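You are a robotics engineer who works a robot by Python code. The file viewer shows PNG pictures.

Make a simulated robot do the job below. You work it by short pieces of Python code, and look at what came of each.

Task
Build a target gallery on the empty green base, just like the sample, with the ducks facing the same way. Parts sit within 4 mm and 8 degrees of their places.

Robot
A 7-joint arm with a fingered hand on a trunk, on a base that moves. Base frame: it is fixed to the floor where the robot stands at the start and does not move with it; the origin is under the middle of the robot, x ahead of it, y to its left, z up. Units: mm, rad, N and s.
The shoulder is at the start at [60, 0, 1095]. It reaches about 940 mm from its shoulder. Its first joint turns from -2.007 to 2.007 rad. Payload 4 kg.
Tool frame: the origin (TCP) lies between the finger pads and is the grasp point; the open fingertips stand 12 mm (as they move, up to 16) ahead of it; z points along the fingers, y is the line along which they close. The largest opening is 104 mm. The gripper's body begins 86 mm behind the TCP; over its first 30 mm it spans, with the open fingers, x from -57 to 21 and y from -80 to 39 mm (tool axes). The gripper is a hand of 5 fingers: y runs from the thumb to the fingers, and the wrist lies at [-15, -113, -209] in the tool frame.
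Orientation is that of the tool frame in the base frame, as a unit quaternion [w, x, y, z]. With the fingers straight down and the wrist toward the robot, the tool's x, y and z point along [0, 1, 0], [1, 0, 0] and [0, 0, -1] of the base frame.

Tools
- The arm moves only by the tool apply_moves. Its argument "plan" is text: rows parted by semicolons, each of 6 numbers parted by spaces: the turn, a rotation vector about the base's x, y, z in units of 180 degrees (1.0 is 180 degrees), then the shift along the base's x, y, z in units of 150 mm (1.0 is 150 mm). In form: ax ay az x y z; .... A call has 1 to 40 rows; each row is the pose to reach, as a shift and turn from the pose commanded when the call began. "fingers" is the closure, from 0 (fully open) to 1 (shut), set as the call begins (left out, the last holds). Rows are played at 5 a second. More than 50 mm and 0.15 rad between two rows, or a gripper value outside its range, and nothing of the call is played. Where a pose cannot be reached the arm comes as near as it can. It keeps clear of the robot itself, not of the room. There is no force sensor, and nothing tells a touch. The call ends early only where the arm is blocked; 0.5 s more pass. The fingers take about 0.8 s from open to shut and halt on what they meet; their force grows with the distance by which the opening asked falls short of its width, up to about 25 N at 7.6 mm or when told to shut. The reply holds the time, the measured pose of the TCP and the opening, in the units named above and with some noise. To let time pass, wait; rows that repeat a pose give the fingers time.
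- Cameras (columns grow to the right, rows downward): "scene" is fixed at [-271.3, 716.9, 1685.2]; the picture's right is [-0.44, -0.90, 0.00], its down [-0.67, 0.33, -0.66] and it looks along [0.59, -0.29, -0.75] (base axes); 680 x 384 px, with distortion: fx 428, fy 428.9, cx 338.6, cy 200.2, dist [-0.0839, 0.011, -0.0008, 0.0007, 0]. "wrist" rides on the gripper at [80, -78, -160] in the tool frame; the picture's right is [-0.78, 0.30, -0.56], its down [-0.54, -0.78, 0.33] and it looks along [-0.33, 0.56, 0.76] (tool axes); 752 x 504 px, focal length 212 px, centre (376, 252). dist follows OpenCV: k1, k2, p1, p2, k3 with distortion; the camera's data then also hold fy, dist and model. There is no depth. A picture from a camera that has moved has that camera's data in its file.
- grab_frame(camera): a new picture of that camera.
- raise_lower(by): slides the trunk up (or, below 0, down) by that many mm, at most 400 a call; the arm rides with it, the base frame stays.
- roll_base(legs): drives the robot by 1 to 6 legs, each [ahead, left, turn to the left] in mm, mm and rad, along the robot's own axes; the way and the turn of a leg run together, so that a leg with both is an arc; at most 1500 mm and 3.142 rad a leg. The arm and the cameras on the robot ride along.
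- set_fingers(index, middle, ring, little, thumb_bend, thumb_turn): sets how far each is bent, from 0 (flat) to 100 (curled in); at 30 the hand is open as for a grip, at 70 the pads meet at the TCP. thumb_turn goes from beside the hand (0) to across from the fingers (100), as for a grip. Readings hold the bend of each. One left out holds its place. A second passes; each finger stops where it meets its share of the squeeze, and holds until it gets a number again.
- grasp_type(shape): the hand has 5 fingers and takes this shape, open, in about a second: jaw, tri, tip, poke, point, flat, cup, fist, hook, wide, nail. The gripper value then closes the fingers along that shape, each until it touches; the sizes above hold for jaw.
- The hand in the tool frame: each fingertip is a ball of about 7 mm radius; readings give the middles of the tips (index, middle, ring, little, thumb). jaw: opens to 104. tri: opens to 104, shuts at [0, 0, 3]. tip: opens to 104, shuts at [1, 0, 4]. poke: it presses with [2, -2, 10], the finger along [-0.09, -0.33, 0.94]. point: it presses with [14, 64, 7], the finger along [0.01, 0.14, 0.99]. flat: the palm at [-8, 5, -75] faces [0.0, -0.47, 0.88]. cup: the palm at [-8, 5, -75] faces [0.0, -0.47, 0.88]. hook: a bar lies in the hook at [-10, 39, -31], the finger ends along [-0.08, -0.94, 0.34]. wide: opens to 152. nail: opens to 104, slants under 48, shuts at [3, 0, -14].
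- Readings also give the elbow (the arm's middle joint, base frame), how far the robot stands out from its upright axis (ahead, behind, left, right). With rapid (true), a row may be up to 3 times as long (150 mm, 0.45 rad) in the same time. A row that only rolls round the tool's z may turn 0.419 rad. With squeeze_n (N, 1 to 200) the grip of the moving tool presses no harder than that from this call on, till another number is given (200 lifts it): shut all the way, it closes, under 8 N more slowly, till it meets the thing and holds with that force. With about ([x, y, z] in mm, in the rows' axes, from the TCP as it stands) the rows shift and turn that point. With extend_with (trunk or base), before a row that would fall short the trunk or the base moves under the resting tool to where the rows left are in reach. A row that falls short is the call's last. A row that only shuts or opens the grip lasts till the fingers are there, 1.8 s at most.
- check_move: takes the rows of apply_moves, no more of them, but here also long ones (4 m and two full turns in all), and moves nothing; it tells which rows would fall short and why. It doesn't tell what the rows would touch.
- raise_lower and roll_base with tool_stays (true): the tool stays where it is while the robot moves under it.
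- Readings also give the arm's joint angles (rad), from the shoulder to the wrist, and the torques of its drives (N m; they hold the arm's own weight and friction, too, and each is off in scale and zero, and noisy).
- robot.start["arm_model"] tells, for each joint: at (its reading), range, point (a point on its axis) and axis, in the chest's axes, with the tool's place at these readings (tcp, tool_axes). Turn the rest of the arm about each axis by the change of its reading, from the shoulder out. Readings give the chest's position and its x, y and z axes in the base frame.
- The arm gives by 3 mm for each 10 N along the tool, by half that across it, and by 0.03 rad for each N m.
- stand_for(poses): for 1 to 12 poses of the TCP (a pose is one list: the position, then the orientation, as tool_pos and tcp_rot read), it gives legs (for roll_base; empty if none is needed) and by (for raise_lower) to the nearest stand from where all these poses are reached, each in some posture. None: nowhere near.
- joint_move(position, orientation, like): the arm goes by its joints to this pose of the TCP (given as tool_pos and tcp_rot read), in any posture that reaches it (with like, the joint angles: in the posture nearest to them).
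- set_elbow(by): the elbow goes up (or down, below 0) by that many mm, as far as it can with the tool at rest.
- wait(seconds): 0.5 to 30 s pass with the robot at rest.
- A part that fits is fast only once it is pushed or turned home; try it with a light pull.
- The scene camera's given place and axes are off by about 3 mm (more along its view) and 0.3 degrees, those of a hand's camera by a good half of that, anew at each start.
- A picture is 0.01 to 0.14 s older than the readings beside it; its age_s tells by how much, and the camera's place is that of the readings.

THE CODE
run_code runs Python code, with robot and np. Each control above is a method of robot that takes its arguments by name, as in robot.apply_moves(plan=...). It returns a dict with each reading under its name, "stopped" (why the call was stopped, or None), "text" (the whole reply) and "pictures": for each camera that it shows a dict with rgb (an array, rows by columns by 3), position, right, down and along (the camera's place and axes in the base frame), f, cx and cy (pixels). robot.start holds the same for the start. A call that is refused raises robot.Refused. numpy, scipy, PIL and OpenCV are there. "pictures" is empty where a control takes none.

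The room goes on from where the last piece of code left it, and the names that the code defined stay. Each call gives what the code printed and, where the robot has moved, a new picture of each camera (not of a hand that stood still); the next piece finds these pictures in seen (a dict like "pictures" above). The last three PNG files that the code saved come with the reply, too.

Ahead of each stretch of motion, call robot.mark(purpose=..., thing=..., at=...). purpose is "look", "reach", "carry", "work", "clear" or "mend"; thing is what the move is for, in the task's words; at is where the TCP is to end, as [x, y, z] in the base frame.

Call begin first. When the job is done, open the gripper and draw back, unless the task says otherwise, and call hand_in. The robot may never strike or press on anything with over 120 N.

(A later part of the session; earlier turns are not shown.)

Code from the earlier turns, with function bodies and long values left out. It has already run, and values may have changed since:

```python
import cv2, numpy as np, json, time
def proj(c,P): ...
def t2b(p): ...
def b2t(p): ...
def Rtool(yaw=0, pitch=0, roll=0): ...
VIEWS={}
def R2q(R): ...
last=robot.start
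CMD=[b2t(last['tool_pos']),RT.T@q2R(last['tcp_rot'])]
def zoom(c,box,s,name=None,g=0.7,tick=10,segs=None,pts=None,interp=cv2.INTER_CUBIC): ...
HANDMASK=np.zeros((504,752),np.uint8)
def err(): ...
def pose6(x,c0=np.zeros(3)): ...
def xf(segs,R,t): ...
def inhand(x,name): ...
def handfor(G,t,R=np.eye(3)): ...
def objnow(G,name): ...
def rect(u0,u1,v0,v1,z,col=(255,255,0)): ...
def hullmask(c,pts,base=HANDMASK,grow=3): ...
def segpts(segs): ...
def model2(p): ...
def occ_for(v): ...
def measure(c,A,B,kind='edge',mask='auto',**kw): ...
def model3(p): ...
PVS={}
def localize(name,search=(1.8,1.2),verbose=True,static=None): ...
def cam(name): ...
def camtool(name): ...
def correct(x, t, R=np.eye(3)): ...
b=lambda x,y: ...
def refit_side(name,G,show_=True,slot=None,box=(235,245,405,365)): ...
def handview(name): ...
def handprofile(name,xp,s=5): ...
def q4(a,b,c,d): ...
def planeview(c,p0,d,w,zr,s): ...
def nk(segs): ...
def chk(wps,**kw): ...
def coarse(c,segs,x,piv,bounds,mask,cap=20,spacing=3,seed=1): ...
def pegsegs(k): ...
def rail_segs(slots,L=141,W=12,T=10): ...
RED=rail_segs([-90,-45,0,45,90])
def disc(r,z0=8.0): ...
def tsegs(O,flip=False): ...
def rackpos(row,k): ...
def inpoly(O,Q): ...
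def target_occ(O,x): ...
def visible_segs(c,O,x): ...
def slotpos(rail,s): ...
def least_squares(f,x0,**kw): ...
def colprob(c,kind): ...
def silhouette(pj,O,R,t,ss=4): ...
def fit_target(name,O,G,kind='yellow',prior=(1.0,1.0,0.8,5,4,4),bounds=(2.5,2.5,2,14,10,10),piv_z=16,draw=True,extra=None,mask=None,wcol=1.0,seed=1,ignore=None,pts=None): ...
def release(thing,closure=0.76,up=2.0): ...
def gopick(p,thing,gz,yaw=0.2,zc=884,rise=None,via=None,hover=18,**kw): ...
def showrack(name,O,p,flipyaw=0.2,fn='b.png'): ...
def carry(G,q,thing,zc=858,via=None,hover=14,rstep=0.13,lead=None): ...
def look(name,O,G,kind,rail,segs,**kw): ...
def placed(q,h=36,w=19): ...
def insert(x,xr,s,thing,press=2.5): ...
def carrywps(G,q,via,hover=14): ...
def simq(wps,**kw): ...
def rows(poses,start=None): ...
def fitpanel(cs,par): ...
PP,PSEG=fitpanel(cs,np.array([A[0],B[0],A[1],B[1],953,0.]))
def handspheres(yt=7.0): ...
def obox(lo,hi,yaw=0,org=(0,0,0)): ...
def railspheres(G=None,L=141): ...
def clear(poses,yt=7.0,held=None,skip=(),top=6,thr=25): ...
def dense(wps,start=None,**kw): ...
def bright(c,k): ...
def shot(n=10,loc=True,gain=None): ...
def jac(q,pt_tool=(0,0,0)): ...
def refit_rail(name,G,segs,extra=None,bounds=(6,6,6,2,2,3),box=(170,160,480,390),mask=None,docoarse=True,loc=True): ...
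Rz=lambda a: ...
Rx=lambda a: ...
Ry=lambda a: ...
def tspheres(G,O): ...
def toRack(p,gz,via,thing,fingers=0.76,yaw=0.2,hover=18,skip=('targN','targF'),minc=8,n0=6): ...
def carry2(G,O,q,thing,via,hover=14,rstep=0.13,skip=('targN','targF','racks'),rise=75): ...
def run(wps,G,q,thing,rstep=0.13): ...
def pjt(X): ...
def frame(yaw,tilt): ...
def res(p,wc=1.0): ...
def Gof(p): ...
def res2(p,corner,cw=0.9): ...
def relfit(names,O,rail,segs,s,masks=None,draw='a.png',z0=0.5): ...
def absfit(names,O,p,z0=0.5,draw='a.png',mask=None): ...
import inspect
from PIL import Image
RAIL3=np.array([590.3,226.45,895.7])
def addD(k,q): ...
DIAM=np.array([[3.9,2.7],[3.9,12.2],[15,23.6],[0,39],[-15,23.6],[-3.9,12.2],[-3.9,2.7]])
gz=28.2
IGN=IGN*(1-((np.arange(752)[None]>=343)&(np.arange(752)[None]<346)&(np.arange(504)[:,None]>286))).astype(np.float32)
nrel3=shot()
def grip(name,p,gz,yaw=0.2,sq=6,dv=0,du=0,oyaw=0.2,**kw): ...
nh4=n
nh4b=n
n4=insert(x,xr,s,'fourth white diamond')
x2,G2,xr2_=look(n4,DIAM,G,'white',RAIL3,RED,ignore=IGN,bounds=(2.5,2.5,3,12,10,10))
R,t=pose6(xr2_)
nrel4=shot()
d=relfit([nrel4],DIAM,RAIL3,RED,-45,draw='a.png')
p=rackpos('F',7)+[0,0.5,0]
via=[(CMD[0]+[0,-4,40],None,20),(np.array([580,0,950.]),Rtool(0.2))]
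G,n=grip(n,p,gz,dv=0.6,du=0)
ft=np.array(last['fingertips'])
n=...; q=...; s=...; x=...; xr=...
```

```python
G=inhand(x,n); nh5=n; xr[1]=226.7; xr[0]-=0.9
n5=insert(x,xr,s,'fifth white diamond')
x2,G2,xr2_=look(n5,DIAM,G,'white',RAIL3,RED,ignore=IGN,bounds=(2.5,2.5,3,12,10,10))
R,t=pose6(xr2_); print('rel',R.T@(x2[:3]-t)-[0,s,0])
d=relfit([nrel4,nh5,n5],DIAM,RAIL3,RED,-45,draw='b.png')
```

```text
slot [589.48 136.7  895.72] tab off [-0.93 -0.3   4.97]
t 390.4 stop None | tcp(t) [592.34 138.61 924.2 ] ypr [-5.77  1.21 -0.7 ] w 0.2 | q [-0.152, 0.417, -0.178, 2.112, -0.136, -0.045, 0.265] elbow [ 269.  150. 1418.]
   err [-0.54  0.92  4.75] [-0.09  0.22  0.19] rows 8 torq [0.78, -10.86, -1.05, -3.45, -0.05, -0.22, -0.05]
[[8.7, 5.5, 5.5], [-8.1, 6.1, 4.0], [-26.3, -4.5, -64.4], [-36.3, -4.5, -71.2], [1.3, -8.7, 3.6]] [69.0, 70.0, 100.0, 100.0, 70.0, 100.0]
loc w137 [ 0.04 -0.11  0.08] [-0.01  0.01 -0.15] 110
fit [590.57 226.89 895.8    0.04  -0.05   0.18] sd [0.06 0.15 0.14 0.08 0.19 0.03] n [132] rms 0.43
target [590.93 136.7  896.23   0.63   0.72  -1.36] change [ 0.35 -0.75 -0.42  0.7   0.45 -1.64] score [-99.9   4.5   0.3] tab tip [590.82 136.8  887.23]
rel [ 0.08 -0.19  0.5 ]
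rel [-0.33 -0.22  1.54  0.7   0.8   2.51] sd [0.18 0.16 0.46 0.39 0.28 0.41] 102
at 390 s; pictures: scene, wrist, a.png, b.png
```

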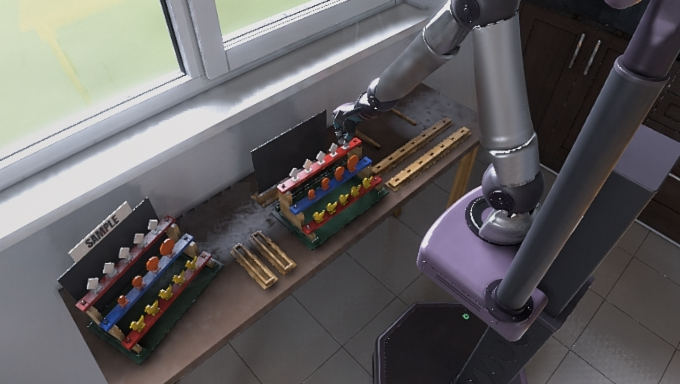

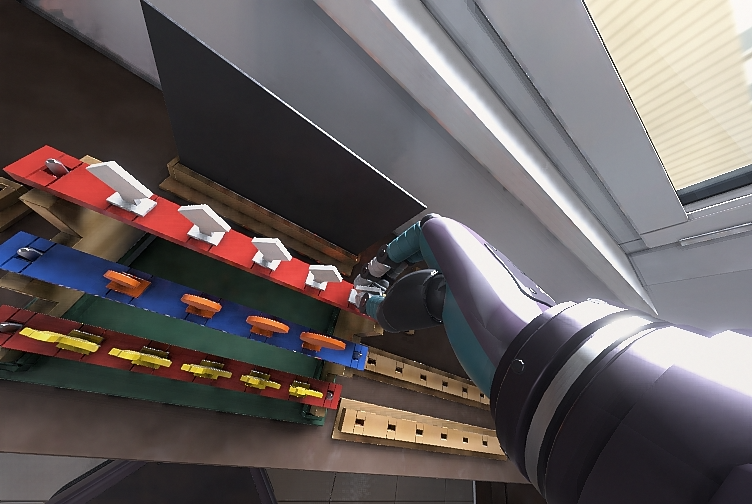

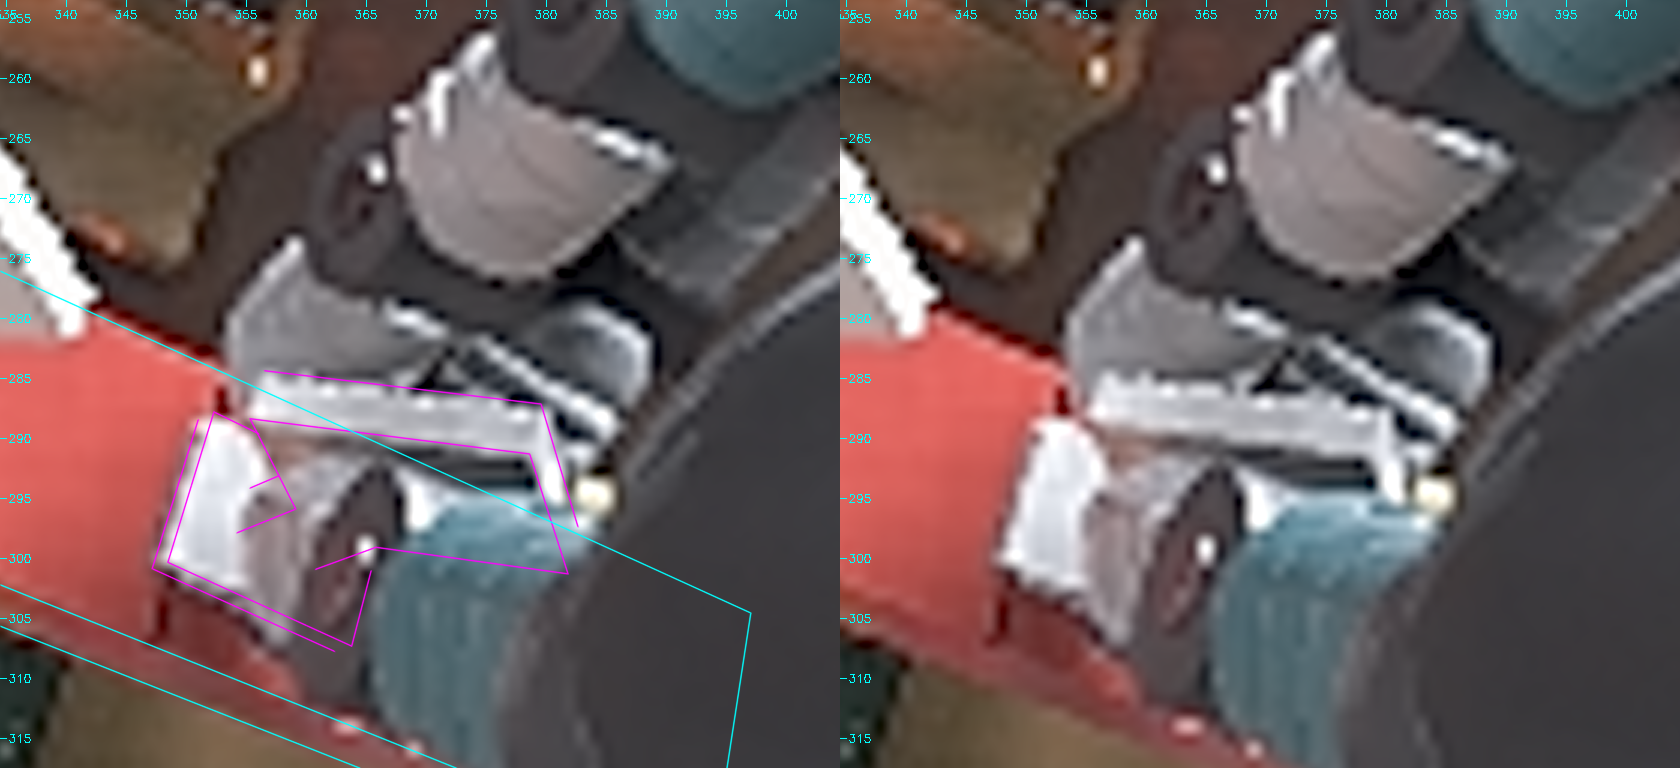

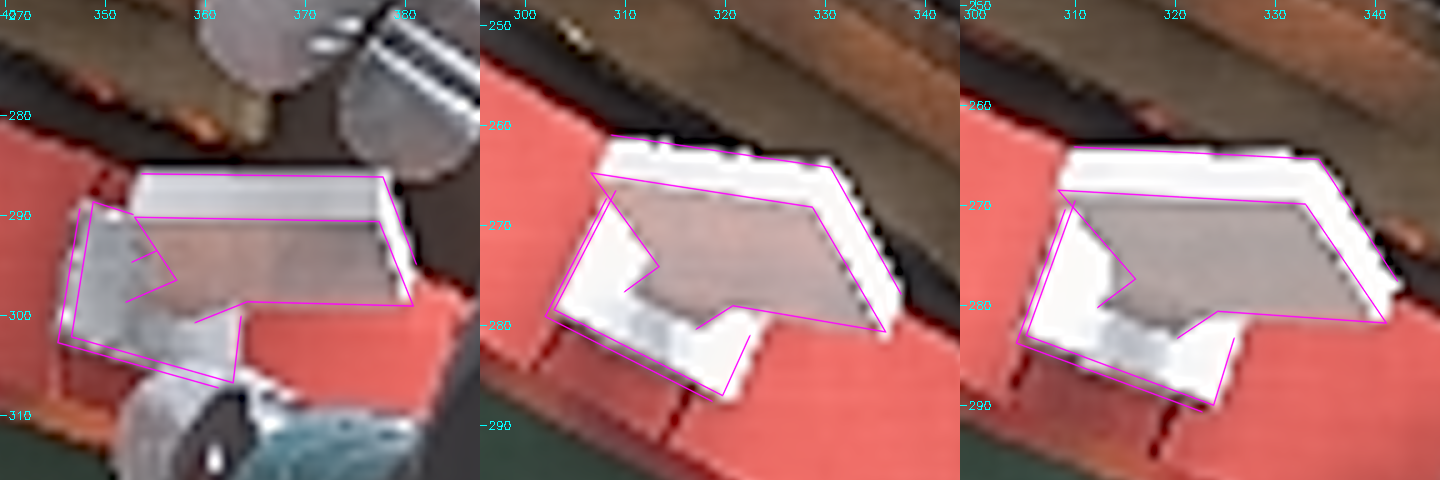

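```python
addD(5,q)
r=release('fifth white diamond',up=3); nrel5=shot()
d=relfit([nrel5],DIAM,RAIL3,RED,-90,draw='a.png')
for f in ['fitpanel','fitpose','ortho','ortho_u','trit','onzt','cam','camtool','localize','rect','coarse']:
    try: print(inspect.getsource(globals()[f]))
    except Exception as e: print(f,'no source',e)
print(PP, len(PSEG))
```

```text
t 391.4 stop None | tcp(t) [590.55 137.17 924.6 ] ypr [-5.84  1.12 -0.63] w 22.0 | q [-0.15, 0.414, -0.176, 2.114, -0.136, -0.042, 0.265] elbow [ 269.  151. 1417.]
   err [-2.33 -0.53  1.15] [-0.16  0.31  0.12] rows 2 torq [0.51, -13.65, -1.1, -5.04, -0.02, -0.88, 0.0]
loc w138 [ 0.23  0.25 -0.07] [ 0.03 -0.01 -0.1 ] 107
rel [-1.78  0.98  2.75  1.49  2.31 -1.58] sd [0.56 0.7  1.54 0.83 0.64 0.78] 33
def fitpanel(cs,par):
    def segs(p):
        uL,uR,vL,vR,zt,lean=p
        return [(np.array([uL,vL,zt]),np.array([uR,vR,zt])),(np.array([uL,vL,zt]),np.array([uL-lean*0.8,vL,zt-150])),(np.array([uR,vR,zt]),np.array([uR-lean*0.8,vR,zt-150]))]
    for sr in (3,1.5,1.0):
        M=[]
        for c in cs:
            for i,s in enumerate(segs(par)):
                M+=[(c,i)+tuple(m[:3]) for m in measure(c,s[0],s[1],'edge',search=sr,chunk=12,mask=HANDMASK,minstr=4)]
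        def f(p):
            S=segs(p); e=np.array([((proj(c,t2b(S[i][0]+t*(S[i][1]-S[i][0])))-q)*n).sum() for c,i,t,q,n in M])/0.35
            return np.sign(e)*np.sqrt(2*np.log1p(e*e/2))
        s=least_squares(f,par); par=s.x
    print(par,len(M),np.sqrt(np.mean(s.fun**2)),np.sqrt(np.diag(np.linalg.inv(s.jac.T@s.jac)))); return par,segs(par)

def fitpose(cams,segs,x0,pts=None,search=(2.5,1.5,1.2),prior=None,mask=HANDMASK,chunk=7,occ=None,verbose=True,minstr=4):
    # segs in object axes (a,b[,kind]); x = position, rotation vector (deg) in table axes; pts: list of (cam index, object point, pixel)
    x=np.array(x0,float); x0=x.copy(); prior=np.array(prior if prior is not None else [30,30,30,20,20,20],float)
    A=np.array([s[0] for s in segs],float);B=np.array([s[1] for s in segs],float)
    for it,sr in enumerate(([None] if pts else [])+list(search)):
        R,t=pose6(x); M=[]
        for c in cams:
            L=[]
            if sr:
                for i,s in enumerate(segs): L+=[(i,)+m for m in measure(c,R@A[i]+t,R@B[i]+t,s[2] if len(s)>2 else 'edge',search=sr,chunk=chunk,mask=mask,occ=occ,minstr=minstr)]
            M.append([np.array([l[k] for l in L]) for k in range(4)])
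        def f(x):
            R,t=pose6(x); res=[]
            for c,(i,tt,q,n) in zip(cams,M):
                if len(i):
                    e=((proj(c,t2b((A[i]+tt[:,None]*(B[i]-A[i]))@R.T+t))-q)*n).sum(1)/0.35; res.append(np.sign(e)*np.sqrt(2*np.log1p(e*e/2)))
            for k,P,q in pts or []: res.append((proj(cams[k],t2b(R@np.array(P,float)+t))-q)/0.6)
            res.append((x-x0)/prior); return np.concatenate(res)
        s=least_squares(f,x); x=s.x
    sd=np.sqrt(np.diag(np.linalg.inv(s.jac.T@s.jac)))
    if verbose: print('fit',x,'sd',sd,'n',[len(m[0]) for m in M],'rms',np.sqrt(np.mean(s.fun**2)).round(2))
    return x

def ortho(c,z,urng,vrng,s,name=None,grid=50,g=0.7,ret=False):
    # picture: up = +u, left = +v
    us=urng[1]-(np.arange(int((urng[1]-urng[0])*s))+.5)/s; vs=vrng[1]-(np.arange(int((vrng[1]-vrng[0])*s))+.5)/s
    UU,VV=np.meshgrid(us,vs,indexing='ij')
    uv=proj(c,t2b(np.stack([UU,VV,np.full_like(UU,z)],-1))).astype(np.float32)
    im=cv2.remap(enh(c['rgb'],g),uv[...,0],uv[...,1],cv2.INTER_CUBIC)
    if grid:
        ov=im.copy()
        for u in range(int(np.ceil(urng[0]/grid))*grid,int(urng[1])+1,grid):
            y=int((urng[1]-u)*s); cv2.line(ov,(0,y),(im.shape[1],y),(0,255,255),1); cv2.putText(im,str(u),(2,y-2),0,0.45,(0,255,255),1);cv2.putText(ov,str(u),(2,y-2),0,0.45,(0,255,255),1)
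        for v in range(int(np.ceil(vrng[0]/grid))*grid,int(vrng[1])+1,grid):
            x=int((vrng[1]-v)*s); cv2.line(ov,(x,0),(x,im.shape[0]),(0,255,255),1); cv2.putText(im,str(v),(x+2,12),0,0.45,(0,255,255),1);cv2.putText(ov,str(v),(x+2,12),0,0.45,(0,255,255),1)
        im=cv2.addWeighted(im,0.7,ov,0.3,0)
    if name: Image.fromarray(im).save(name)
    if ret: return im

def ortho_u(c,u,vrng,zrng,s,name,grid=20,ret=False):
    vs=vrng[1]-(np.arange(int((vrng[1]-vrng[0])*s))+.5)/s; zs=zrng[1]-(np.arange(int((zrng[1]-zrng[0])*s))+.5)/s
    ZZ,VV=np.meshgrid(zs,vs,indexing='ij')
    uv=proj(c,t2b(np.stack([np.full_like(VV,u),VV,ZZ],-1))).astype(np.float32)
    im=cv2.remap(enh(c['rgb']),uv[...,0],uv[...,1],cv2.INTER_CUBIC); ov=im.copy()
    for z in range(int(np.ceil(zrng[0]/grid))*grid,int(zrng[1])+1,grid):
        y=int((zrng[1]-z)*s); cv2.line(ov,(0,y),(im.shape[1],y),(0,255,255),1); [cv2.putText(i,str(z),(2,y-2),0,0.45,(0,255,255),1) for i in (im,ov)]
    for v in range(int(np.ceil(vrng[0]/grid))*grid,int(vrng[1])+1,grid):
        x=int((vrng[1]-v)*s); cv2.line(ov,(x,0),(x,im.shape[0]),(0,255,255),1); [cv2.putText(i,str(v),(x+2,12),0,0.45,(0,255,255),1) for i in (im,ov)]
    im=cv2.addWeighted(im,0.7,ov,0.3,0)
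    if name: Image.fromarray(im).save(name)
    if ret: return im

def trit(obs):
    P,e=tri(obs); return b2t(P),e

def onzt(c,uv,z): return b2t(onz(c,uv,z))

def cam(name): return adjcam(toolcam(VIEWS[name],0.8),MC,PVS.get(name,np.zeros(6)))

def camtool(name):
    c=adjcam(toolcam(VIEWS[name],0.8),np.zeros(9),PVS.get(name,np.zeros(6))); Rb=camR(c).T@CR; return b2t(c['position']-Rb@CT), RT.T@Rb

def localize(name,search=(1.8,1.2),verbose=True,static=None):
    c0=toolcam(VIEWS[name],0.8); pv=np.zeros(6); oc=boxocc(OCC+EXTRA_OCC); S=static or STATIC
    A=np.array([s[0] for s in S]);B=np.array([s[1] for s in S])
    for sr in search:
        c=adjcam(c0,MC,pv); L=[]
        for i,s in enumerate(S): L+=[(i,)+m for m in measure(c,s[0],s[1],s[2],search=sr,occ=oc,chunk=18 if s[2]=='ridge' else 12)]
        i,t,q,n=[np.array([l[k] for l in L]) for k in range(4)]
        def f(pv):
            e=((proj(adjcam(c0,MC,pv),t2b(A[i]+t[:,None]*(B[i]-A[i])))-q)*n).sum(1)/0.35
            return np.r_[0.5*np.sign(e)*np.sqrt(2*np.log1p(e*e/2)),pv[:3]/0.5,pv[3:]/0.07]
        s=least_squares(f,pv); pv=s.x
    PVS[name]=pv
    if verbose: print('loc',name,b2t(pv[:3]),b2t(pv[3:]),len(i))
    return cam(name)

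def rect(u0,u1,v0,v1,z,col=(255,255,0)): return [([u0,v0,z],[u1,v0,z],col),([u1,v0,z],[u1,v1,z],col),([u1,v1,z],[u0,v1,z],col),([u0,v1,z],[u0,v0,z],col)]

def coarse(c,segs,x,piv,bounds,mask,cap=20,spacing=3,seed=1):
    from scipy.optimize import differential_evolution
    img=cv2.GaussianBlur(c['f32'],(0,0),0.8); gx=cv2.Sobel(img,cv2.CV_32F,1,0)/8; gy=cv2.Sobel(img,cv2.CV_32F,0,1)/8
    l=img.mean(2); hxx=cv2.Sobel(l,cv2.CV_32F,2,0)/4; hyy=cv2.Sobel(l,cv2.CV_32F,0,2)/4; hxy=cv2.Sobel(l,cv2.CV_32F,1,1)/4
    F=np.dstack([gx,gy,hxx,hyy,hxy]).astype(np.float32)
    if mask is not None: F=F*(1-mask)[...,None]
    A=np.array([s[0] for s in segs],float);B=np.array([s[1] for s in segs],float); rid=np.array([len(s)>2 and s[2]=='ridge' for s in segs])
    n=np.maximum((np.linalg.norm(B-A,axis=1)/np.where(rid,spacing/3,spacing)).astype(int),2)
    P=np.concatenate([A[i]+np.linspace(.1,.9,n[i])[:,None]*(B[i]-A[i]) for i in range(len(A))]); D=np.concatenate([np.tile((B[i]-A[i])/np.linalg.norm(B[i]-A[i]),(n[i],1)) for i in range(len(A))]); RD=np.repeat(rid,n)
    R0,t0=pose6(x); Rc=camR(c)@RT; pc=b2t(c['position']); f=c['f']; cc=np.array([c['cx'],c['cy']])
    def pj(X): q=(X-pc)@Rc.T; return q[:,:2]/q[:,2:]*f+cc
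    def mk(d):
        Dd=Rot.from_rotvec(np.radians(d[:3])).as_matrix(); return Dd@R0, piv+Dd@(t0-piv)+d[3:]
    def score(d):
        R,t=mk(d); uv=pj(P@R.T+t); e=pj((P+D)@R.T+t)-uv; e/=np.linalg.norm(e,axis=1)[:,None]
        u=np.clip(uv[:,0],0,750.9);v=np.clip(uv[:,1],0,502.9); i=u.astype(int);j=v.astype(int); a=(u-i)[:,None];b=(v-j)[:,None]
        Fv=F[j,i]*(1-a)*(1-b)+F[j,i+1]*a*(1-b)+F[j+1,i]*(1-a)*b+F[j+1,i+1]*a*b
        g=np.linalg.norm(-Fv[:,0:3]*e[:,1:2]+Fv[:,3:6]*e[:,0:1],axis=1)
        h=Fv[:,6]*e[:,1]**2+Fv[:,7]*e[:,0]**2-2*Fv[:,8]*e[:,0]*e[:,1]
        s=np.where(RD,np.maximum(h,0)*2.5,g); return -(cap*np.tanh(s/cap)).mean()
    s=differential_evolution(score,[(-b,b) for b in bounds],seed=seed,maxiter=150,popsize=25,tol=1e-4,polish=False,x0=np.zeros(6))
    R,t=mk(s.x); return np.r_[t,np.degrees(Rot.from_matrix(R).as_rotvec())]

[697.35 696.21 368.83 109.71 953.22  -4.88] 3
at 391 s; pictures: scene, wrist, a.png
```

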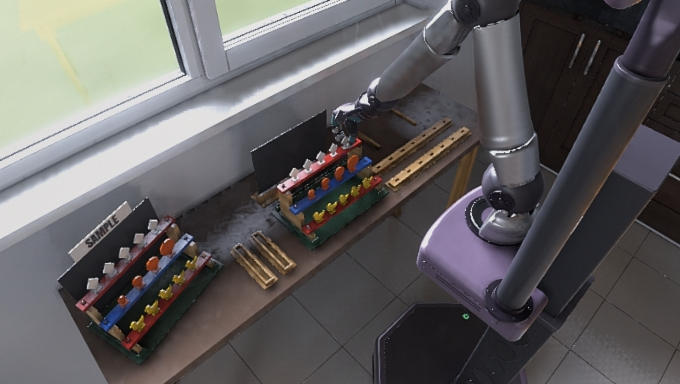

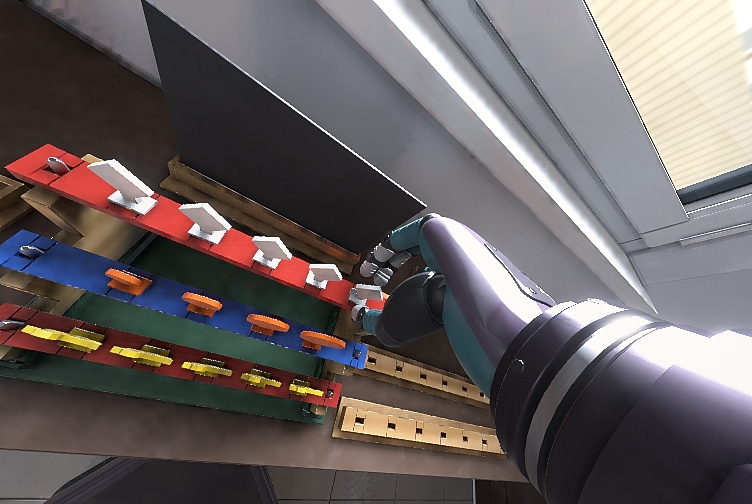

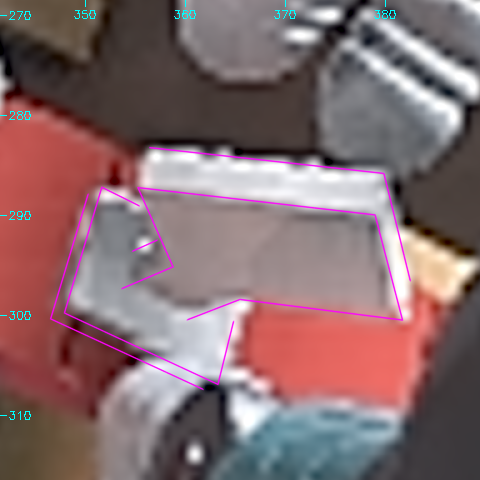

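```python
def campos(k): return b2t(cam(k)['position'])
lst=[]
for k in VIEWS:
    if not (k.startswith('w') and k[1:].isdigit()): continue
    try:
        c=cam(k); cp=campos(k)
    except Exception as e: continue
    out=[]
    for v in (96,225,355):
        X=np.array([634,v,784.]); q_=(t2b(X)-c['position'])@c['along']; uv=proj(c,t2b(X))
        ok=q_>30 and 5<uv[0]<747 and 5<uv[1]<499 and not HANDMASK[int(uv[1]),int(uv[0])]
        out.append(int(np.linalg.norm(X-cp)) if ok else 0)
    if any(out): print(k,cp.round().astype(int),out,'L' if k in PVS else '',end=' | ')
```

```text
w1 [ 441   76 1246] [501, 522, 573] L | w2 [ 441  253 1179] [467, 0, 451] L | w3 [ 511  440 1097] [0, 0, 346] L | w0 [ 340 -161 1246] [604, 0, 0] L | w4 [ 493  432 1030] [0, 0, 293] L | w5 [ 493  435 1030] [0, 0, 294]  | w6 [ 494  434 1060] [0, 0, 319]  | w9 [ 534   22 1067] [0, 0, 448] L | w10 [ 530   26 1066] [0, 0, 444] L | w11 [ 534   23 1052] [0, 0, 437] L | w12 [ 534   23 1040] [0, 0, 430] L | w13 [ 535   22 1044] [0, 0, 433] L | w14 [ 492  377 1075] [0, 0, 324] L | w15 [ 489  377 1027] [0, 0, 283] L | w16 [ 491  376 1064] [0, 0, 315] L | w17 [ 504  280 1053] [0, 304, 0] L | w18 [ 507  277 1031] [0, 283, 0] L | w22 [422 314 988] [0, 307, 297] L | w23 [422 311 983] [0, 303, 294] L | w24 [423 311 965] [0, 290, 281] L | w25 [ 418  311 1008] [0, 323, 314] L | w26 [402  54 973] [302, 345, 0] L | w27 [402  54 956] [292, 335, 0] L | w28 [402  54 984] [308, 350, 0] L | w29 [418 410 991] [0, 0, 303] L | w30 [415 406 979] [0, 0, 297] L | w31 [416 406 973] [0, 0, 293] L | w34 [428 347 997] [0, 0, 296] L | w35 [418 352 978] [0, 0, 290] L | w38 [ 428  302 1002] [0, 309, 303] L | w39 [428 314 976] [0, 295, 284] L | w40 [ 634 -159  975] [318, 0, 0] L | w41 [ 633 -161  952] [307, 0, 0] L | w42 [426 260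 998] [0, 300, 312] L | w43 [418 261 977] [0, 292, 304] L | w46 [ 427  213 1001] [0, 300, 331] L | w47 [427 227 975] [0, 281, 309] L | w51 [660 521 947] [0, 0, 234]  | w52 [663 516 933] [0, 0, 221]  | w53 [663 516 933] [0, 0, 221]  | w54 [662 515 934] [0, 0, 221]  | w55 [662 515 934] [0, 0, 221]  | w62 [ 578  523 1140] [0, 467, 397]  | w63 [ 472  355 1025] [0, 318, 290] L | w64 [ 481  306 1046] [0, 314, 307] L | w65 [ 481  306 1018] [0, 290, 283] L | w69 [ 474  303 1038] [0, 310, 304] L | w70 [ 471  302 1028] [0, 303, 298] L | w71 [ 468  303 1007] [0, 0, 283] L | w72 [400 -58 974] [338, 0, 0] L | w73 [403 -56 954] [324, 0, 0] L | w74 [ 470  380 1042] [0, 0, 306] L | w75 [ 470  380 1042] [0, 0, 306] L | w76 [ 443  316 1052] [395, 0, 0] L | w77 [ 446  314 1046] [389, 0, 0] L | w78 [ 446  314 1046] [389, 0, 0] L | w79 [ 446  315 1046] [389, 0, 0] L | w80 [ 421  334 1024] [399, 0, 321] L | w81 [ 420  335 1015] [395, 0, 316] L | w82 [ 422  332 1017] [393, 0, 316] L | w83 [476 109 976] [248, 274, 0] L | w84 [477 108 961] [236, 263, 0] L | w85 [ 471  328 1052] [0, 0, 314] L | w86 [ 471  347 1028] [0, 0, 293] L | w87 [ 486  381 1054] [0, 0, 309] L | w88 [ 488  380 1050] [0, 0, 304] L | w89 [ 488  380 1050] [0, 0, 304] L | w90 [401 105 982] [305, 328, 0] L | w91 [400 110 964] [295, 316, 0] L | w92 [ 468  284 1055] [0, 323, 325] L | w93 [ 458  282 1034] [0, 310, 314] L | w94 [ 477 -115  987] [332, 0, 0] L | w95 [ 478 -112  965] [317, 0, 0] L | w96 [ 469  231 1056] [0, 318, 341] L | w97 [ 457  221 1039] [0, 310, 338] L | w98 [653  79 950] [167, 0, 0] L | w99 [643  69 949] [167, 0, 0] L | w100 [670  77 944] [164, 0, 0]  | w101 [670  76 935] [156, 0, 0]  | w102 [674  77 932] [154, 0, 0]  | w103 [673  76 932] [154, 0, 0]  | w104 [675  76 933] [155, 0, 0]  | w105 [671  76 961] [182, 0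, 0]  | w106 [ 615    2 1013] [247, 0, 0]  | w107 [ 502  299 1089] [0, 340, 336] L | w108 [ 505  296 1084] [0, 334, 331] L | w109 [ 510  298 1082] [0, 330, 327] L | w110 [ 508  300 1063] [0, 315, 311] L | w111 [ 509  300 1065] [0, 316, 312] L | w112 [477  53 983] [256, 306, 0] L | w113 [477  54 961] [240, 291, 0] L | w114 [ 513  396 1098] [0, 0, 338] L | w115 [ 505  406 1071] [0, 0, 319] L | w116 [ 504  406 1071] [0, 0, 319] L | w117 [400  -3 981] [321, 0, 0] L | w118 [404   0 964] [307, 0, 0] L | w119 [ 515  351 1100] [0, 360, 337] L | w120 [ 504  352 1080] [0, 347, 322] L | w121 [ 504  352 1079] [0, 346, 322] L | w122 [477 -57 982] [295, 0, 0] L | w123 [477 -59 963] [283, 0, 0] L | w124 [ 512  304 1099] [0, 347, 342] L | w125 [ 503  309 1073] [0, 328, 320] L | w126 [ 495  301 1073] [0, 329, 324] L | w127 [ 496  302 1073] [0, 329, 325] L | w130 [ 515  261 1098] [0, 337, 348] L | w131 [ 522  271 1093] [0, 331, 338] L | w132 [ 522  271 1080] [0, 319, 326] L | w133 [ 523  270 1080] [0, 319, 327] L | w136 [ 512  217 1098] [357, 336, 363] L | w137 [ 519  224 1084] [345, 321, 347] L | w138 [ 518  223 1085] [346, 322, 348] L |
at 391 s; pictures: none, as the robot has not moved
```

```python
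def zat(k,X,h,s,g=0.45,segs=None,w=None):
    c=cam(k); uv=proj(c,t2b(np.array(X,float))); w=w or h
    bx=(int(uv[0])-w,int(uv[1])-h,int(uv[0])+w,int(uv[1])+h)
    im=zoom(c,bx,s,None,g=g,tick=10,segs=segs); cv2.putText(im,k,(im.shape[1]-60,im.shape[0]-8),0,0.6,(255,255,255),1); return im
A=[zat(k,[628,125,775],75,5,w=95) for k in ('w98','w101')]
Image.fromarray(np.hstack(A)).save('a.png')
A=[zat(k,[630,345,778],30,10,w=32) for k in ('w52','w15','w17','w65','w64','w24')]
Image.fromarray(np.vstack([np.hstack(A[:3]),np.hstack(A[3:])])).save('b.png')
```

```text
at 391 s; pictures: a.png, b.png
```

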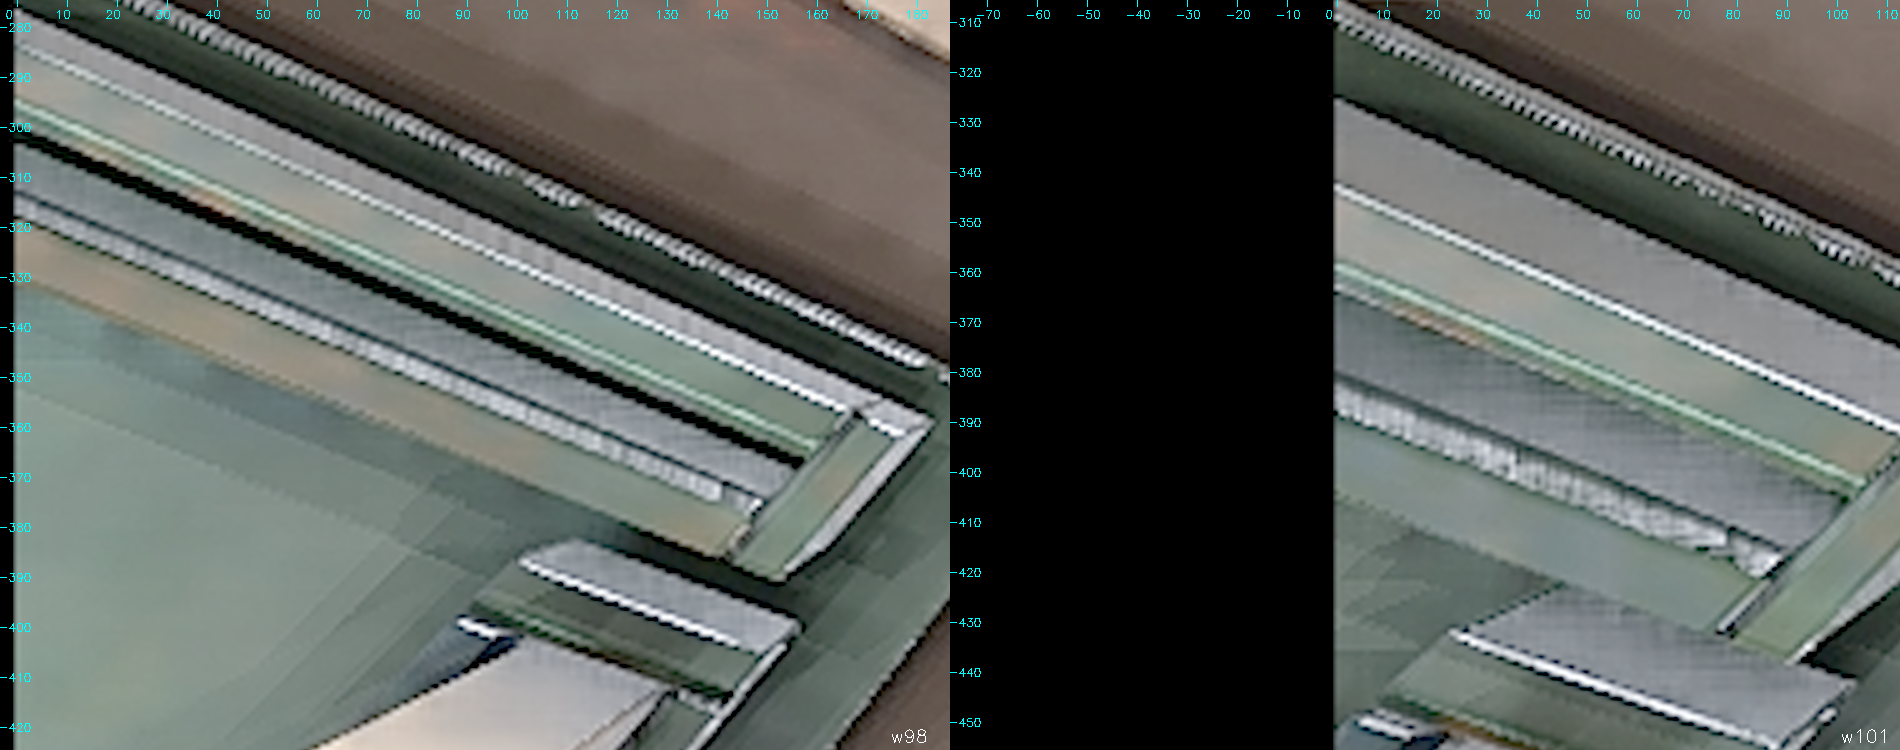

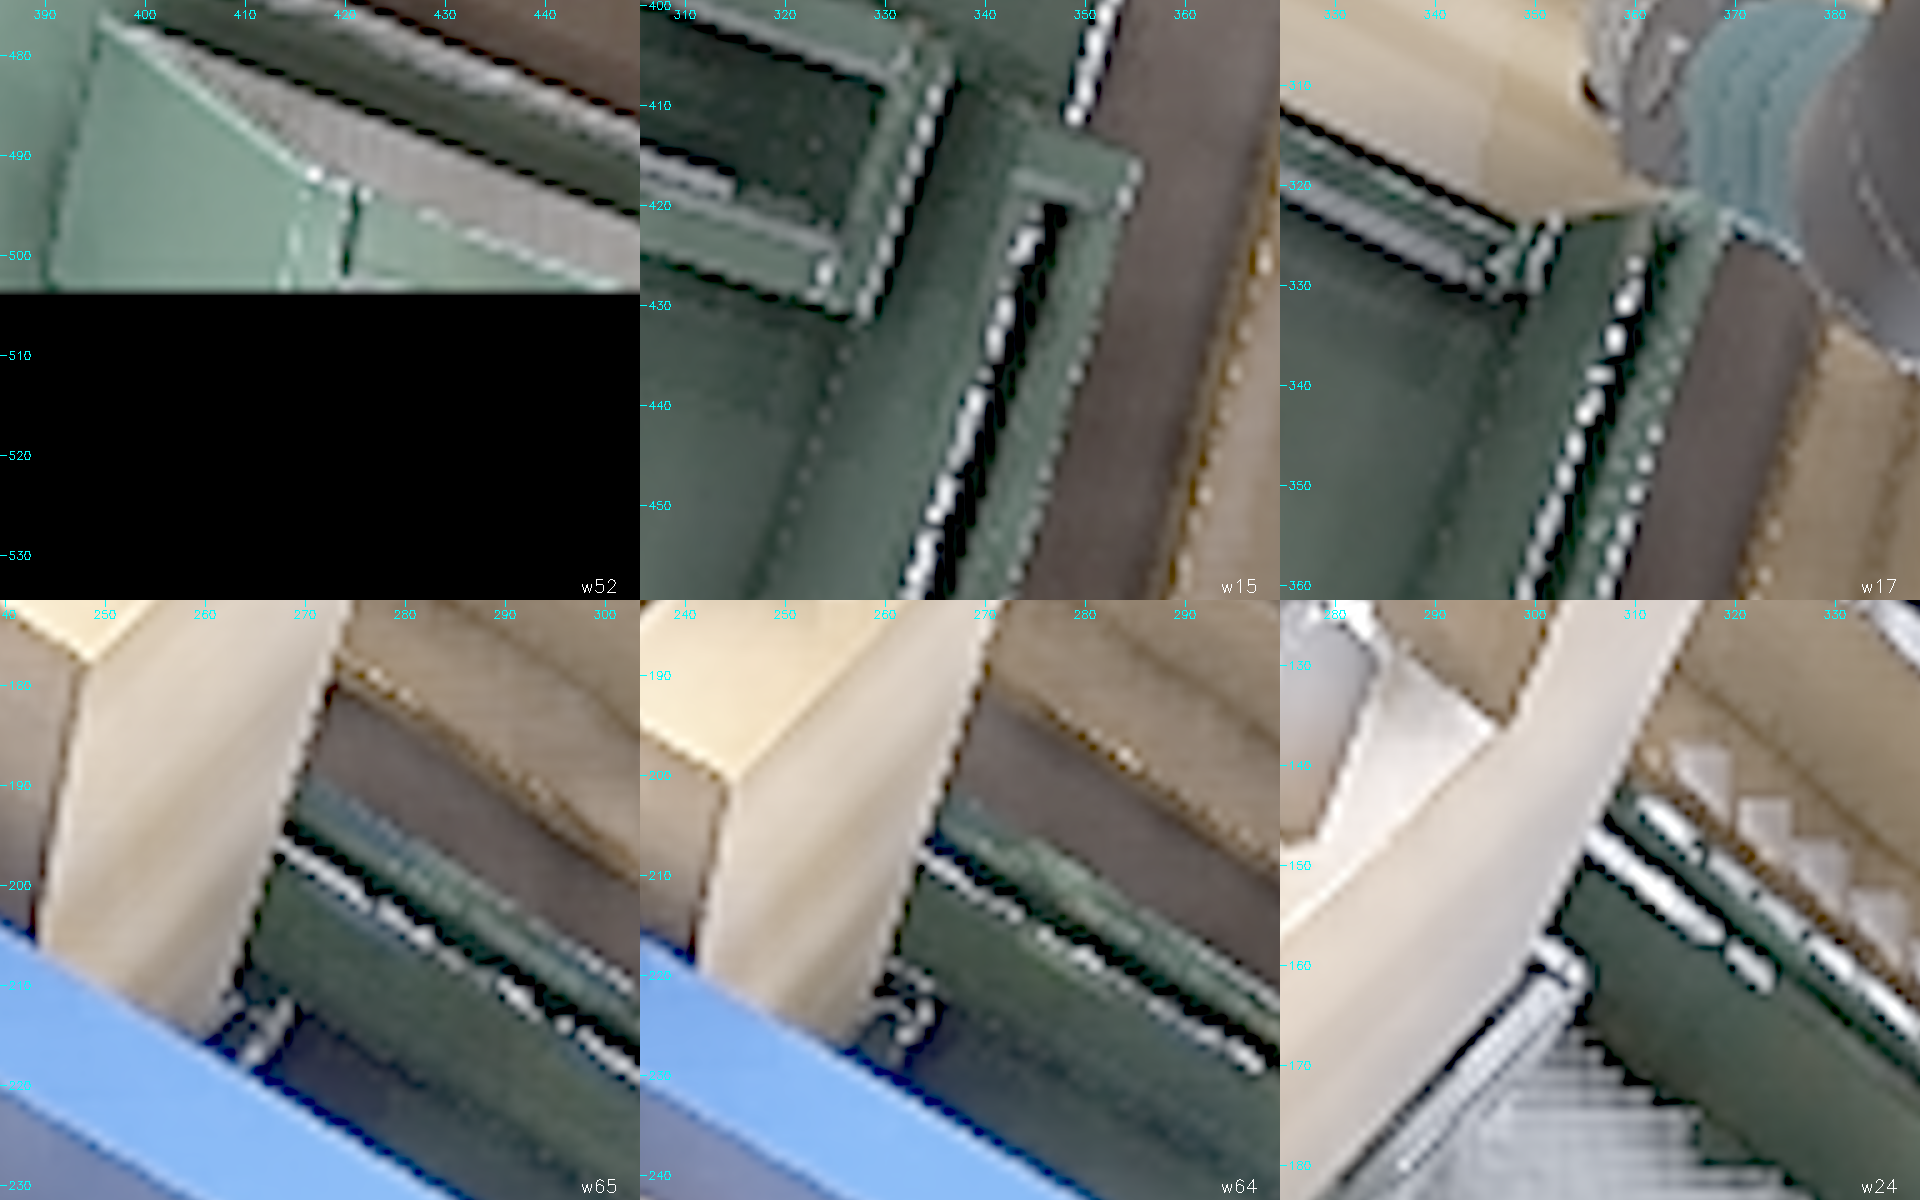

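```python
for k in ('w100','w101','w105','w106'):
    try: localize(k)
    except Exception as e: print(k,'fail')
def backproj(k,vr,ur=(615,655),zr=(758,800),s=12,yaw=0.2,v0=225.5):
    c=cam(k); us=ur[0]+(np.arange(int((ur[1]-ur[0])*s))+.5)/s; zs=zr[1]-(np.arange(int((zr[1]-zr[0])*s))+.5)/s
    ZZ,UU=np.meshgrid(zs,us,indexing='ij'); acc=0;cnt=0
    for v in np.linspace(vr[0],vr[1],16):
        uv=proj(c,t2b(np.stack([UU-(v-v0)*np.radians(yaw),np.full_like(UU,v),ZZ],-1))).astype(np.float32)
        ok=((uv[...,0]>1)&(uv[...,0]<750)&(uv[...,1]>1)&(uv[...,1]<502)).astype(np.float32)[...,None]
        acc=acc+cv2.remap(c['f32'].astype(np.float32),uv[...,0],uv[...,1],cv2.INTER_CUBIC)*ok; cnt=cnt+ok
    im=acc/np.maximum(cnt,1); im=im/np.percentile(im,97)*0.9
    im=(255*im.clip(0,1)**0.6).astype(np.uint8)
    return im
def gridim(im,k,ur=(615,655),zr=(758,800),s=12,poly=None):
    im=im.copy(); ov=im.copy()
    for u in range(int(np.ceil(ur[0]/5))*5,int(ur[1]),5):
        x_=int((u-ur[0])*s); cv2.line(ov,(x_,0),(x_,im.shape[0]),(0,255,255),1); [cv2.putText(i,str(u),(x_+2,12),0,0.4,(0,255,255),1) for i in (im,ov)]
    for z in range(int(np.ceil(zr[0]/5))*5,int(zr[1]),5):
        y_=int((zr[1]-z)*s); cv2.line(ov,(0,y_),(im.shape[1],y_),(0,255,255),1); [cv2.putText(i,str(z),(2,y_-2),0,0.4,(0,255,255),1) for i in (im,ov)]
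    im=cv2.addWeighted(im,0.75,ov,0.25,0); cv2.putText(im,k,(im.shape[1]-60,im.shape[0]-8),0,0.6,(255,255,255),1)
    for pl in poly or []:
        cv2.polylines(im,[np.array([[(a-ur[0])*s,(zr[1]-b)*s] for a,b in pl]).round().astype(np.int32)],False,(255,0,255),1,cv2.LINE_AA)
    return im
VS=[('w98',(112,140)),('w99',(112,135)),('w101',(110,128)),('w106',(108,125)),('w15',(290,335)),('w17',(270,330)),('w10',(300,335)),('w24',(290,335))]
BP={k:backproj(k,vr) for k,vr in VS}
A=[gridim(BP[k],k) for k,_ in VS]
Image.fromarray(np.vstack([np.hstack(A[:4]),np.hstack(A[4:])])).save('a.png')
```

```text
w100 fail
w101 fail
loc w105 [-0.    0.26  0.  ] [ 0.02  0.   -0.01] 1
loc w106 [-0.09 -0.35 -0.53] [-0.01 -0.02  0.07] 75
at 391 s; pictures: a.png
```

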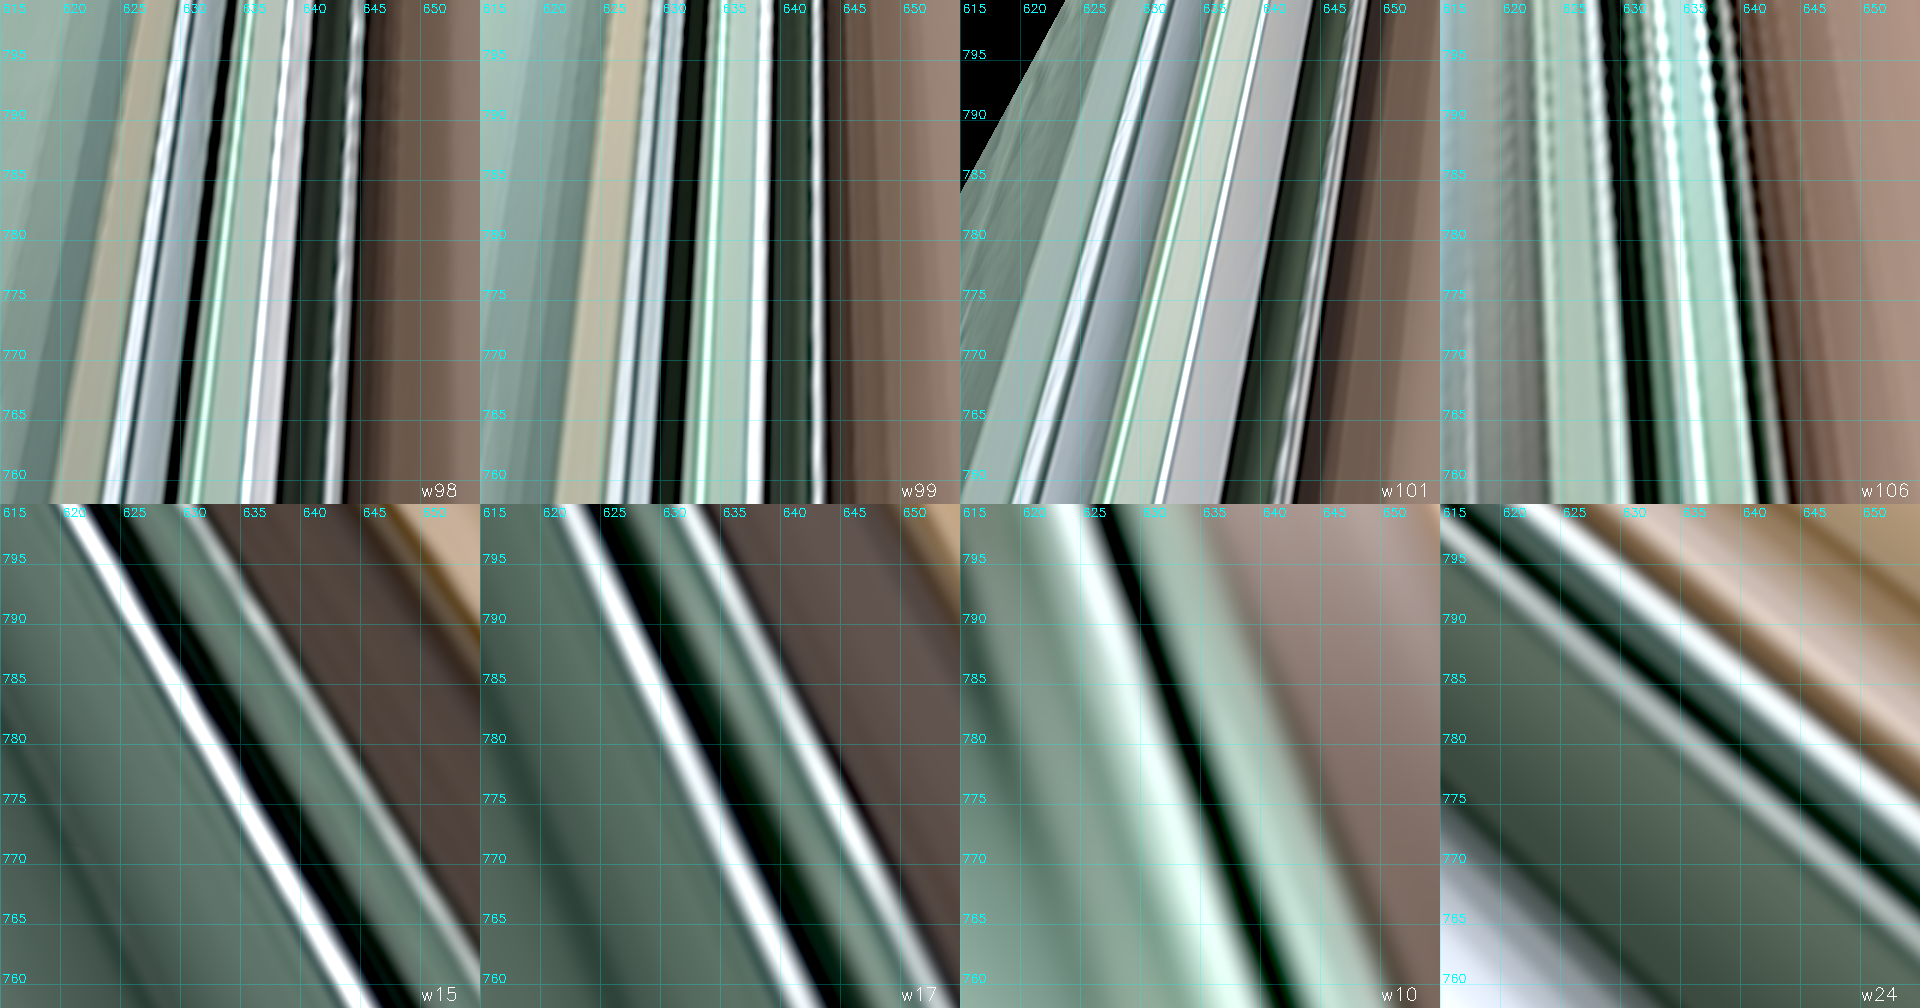

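```python
def orth(k,z,ur,vr,s=12,g=0.55,segs=None):
    c=cam(k); us=ur[1]-(np.arange(int((ur[1]-ur[0])*s))+.5)/s; vs=vr[1]-(np.arange(int((vr[1]-vr[0])*s))+.5)/s
    UU,VV=np.meshgrid(us,vs,indexing='ij'); uv=proj(c,t2b(np.stack([UU,VV,np.full_like(UU,z)],-1))).astype(np.float32)
    im=cv2.remap(c['f32'].astype(np.float32),uv[...,0],uv[...,1],cv2.INTER_CUBIC); im=im/np.percentile(im,97)*0.9; im=(255*im.clip(0,1)**g).astype(np.uint8); ov=im.copy()
    for u in range(int(np.ceil(ur[0]/5))*5,int(ur[1]),5):
        y=int((ur[1]-u)*s); cv2.line(ov,(0,y),(im.shape[1],y),(0,255,255),1); [cv2.putText(i,str(u),(2,y-2),0,0.4,(0,255,255),1) for i in (im,ov)]
    for v in range(int(np.ceil(vr[0]/5))*5,int(vr[1]),5):
        x_=int((vr[1]-v)*s); cv2.line(ov,(x_,0),(x_,im.shape[0]),(0,255,255),1); [cv2.putText(i,str(v),(x_+2,12),0,0.4,(0,255,255),1) for i in (im,ov)]
    im=cv2.addWeighted(im,0.75,ov,0.25,0); cv2.putText(im,k,(im.shape[1]-60,im.shape[0]-8),0,0.6,(255,255,255),1); return im
A=[orth(k,786.7,(615,650),(75,115)) for k in ('w98','w99','w101','w106')]
B=[orth(k,786.7,(615,650),(338,378)) for k in ('w15','w16','w4','w14')]
Image.fromarray(np.vstack([np.hstack(A),np.hstack(B)])).save('a.png')
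```

```text
at 391 s; pictures: a.png
```

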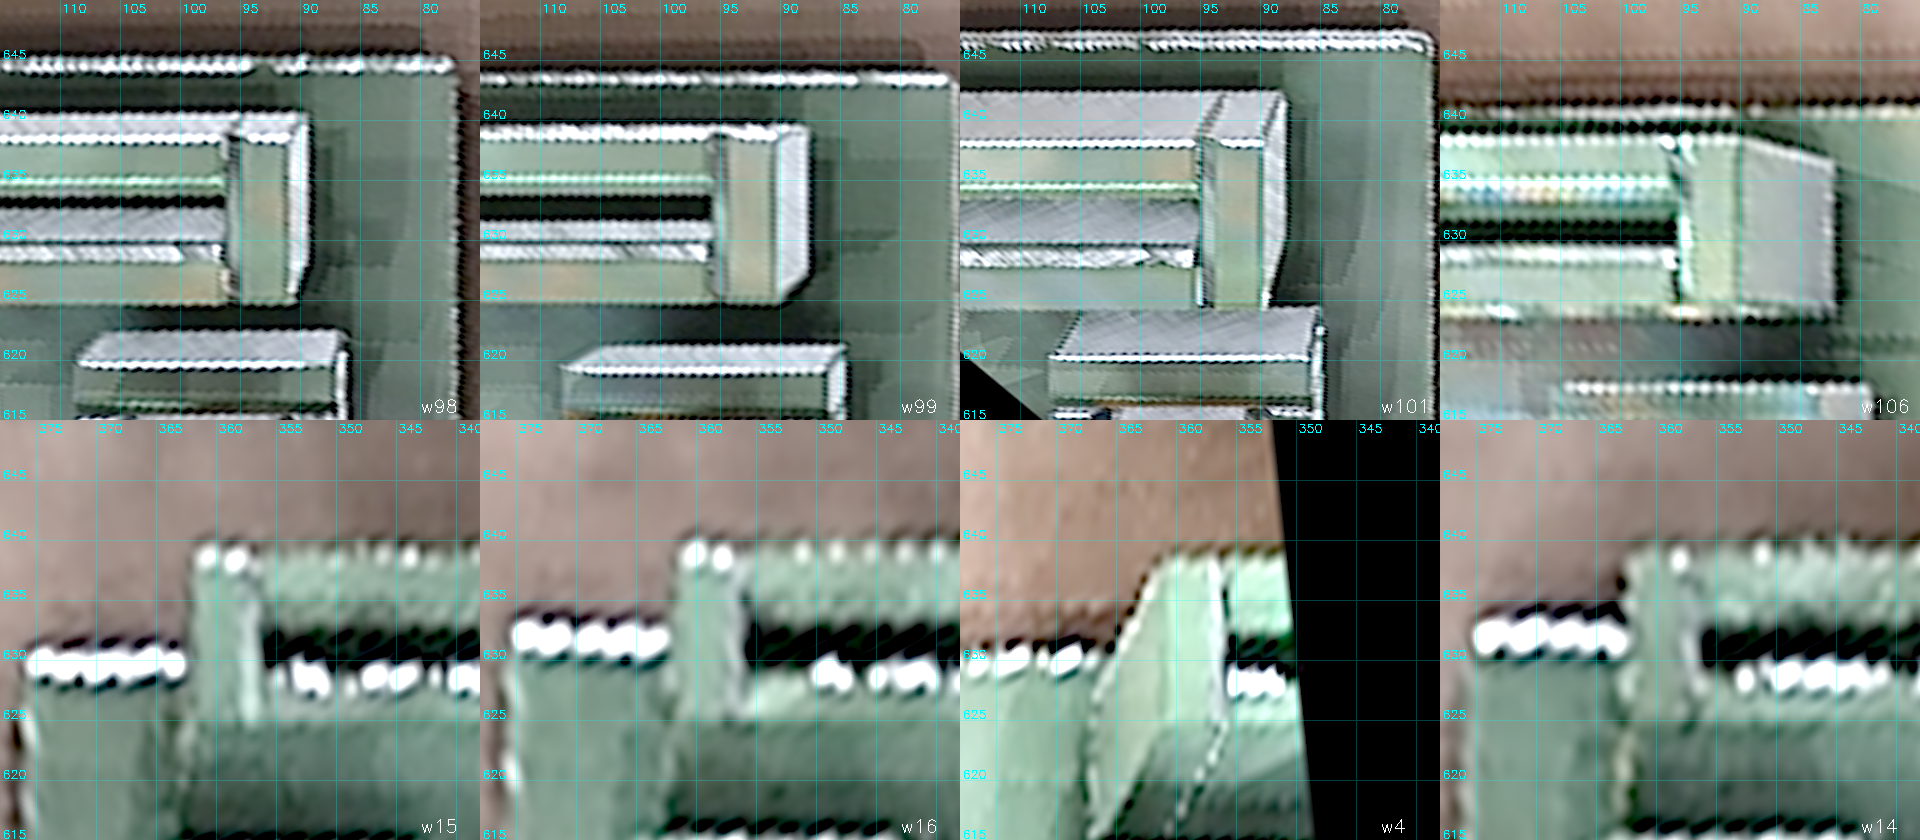

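```python
SLOT=np.array([631.6,226.0,786.7])
par,S_=fitpanel([cam(k) for k in ('w98','w99','w106','w112','w114','w119','w124','w130','w136','w138','w110','w87')],PP.copy())
def panelsegs(W=130,H=190,T=1.5):
    return [([-T,W,0],[-T,-W,0]),([-T,W,0],[-T,W,-H]),([-T,-W,0],[-T,-W,-H]),([-T,W,-H],[-T,-W,-H]),([T,W,0],[T,-W,0]),([T,-W,0],[T,-W,-H]),([T,W,0],[T,W,-H])]
A=[zat(k,[699,110,880],50,6,w=50,segs=[s+((255,0,255),) for s in S_],g=0.6) for k in ('w98','w106','w137')]
B=[zat(k,[697,369,953],25,12,w=25,segs=[s+((255,0,255),) for s in S_],g=0.6) for k in ('w114','w87','w110')]
Image.fromarray(np.vstack([np.hstack(A),np.hstack(B)])).save('a.png')
```

```text
[697.27 697.87 368.82 111.68 953.11  -5.95] 211 0.8710378942849729 [0.14 0.13 0.08 0.09 0.09 0.2 ]
at 391 s; pictures: a.png
```

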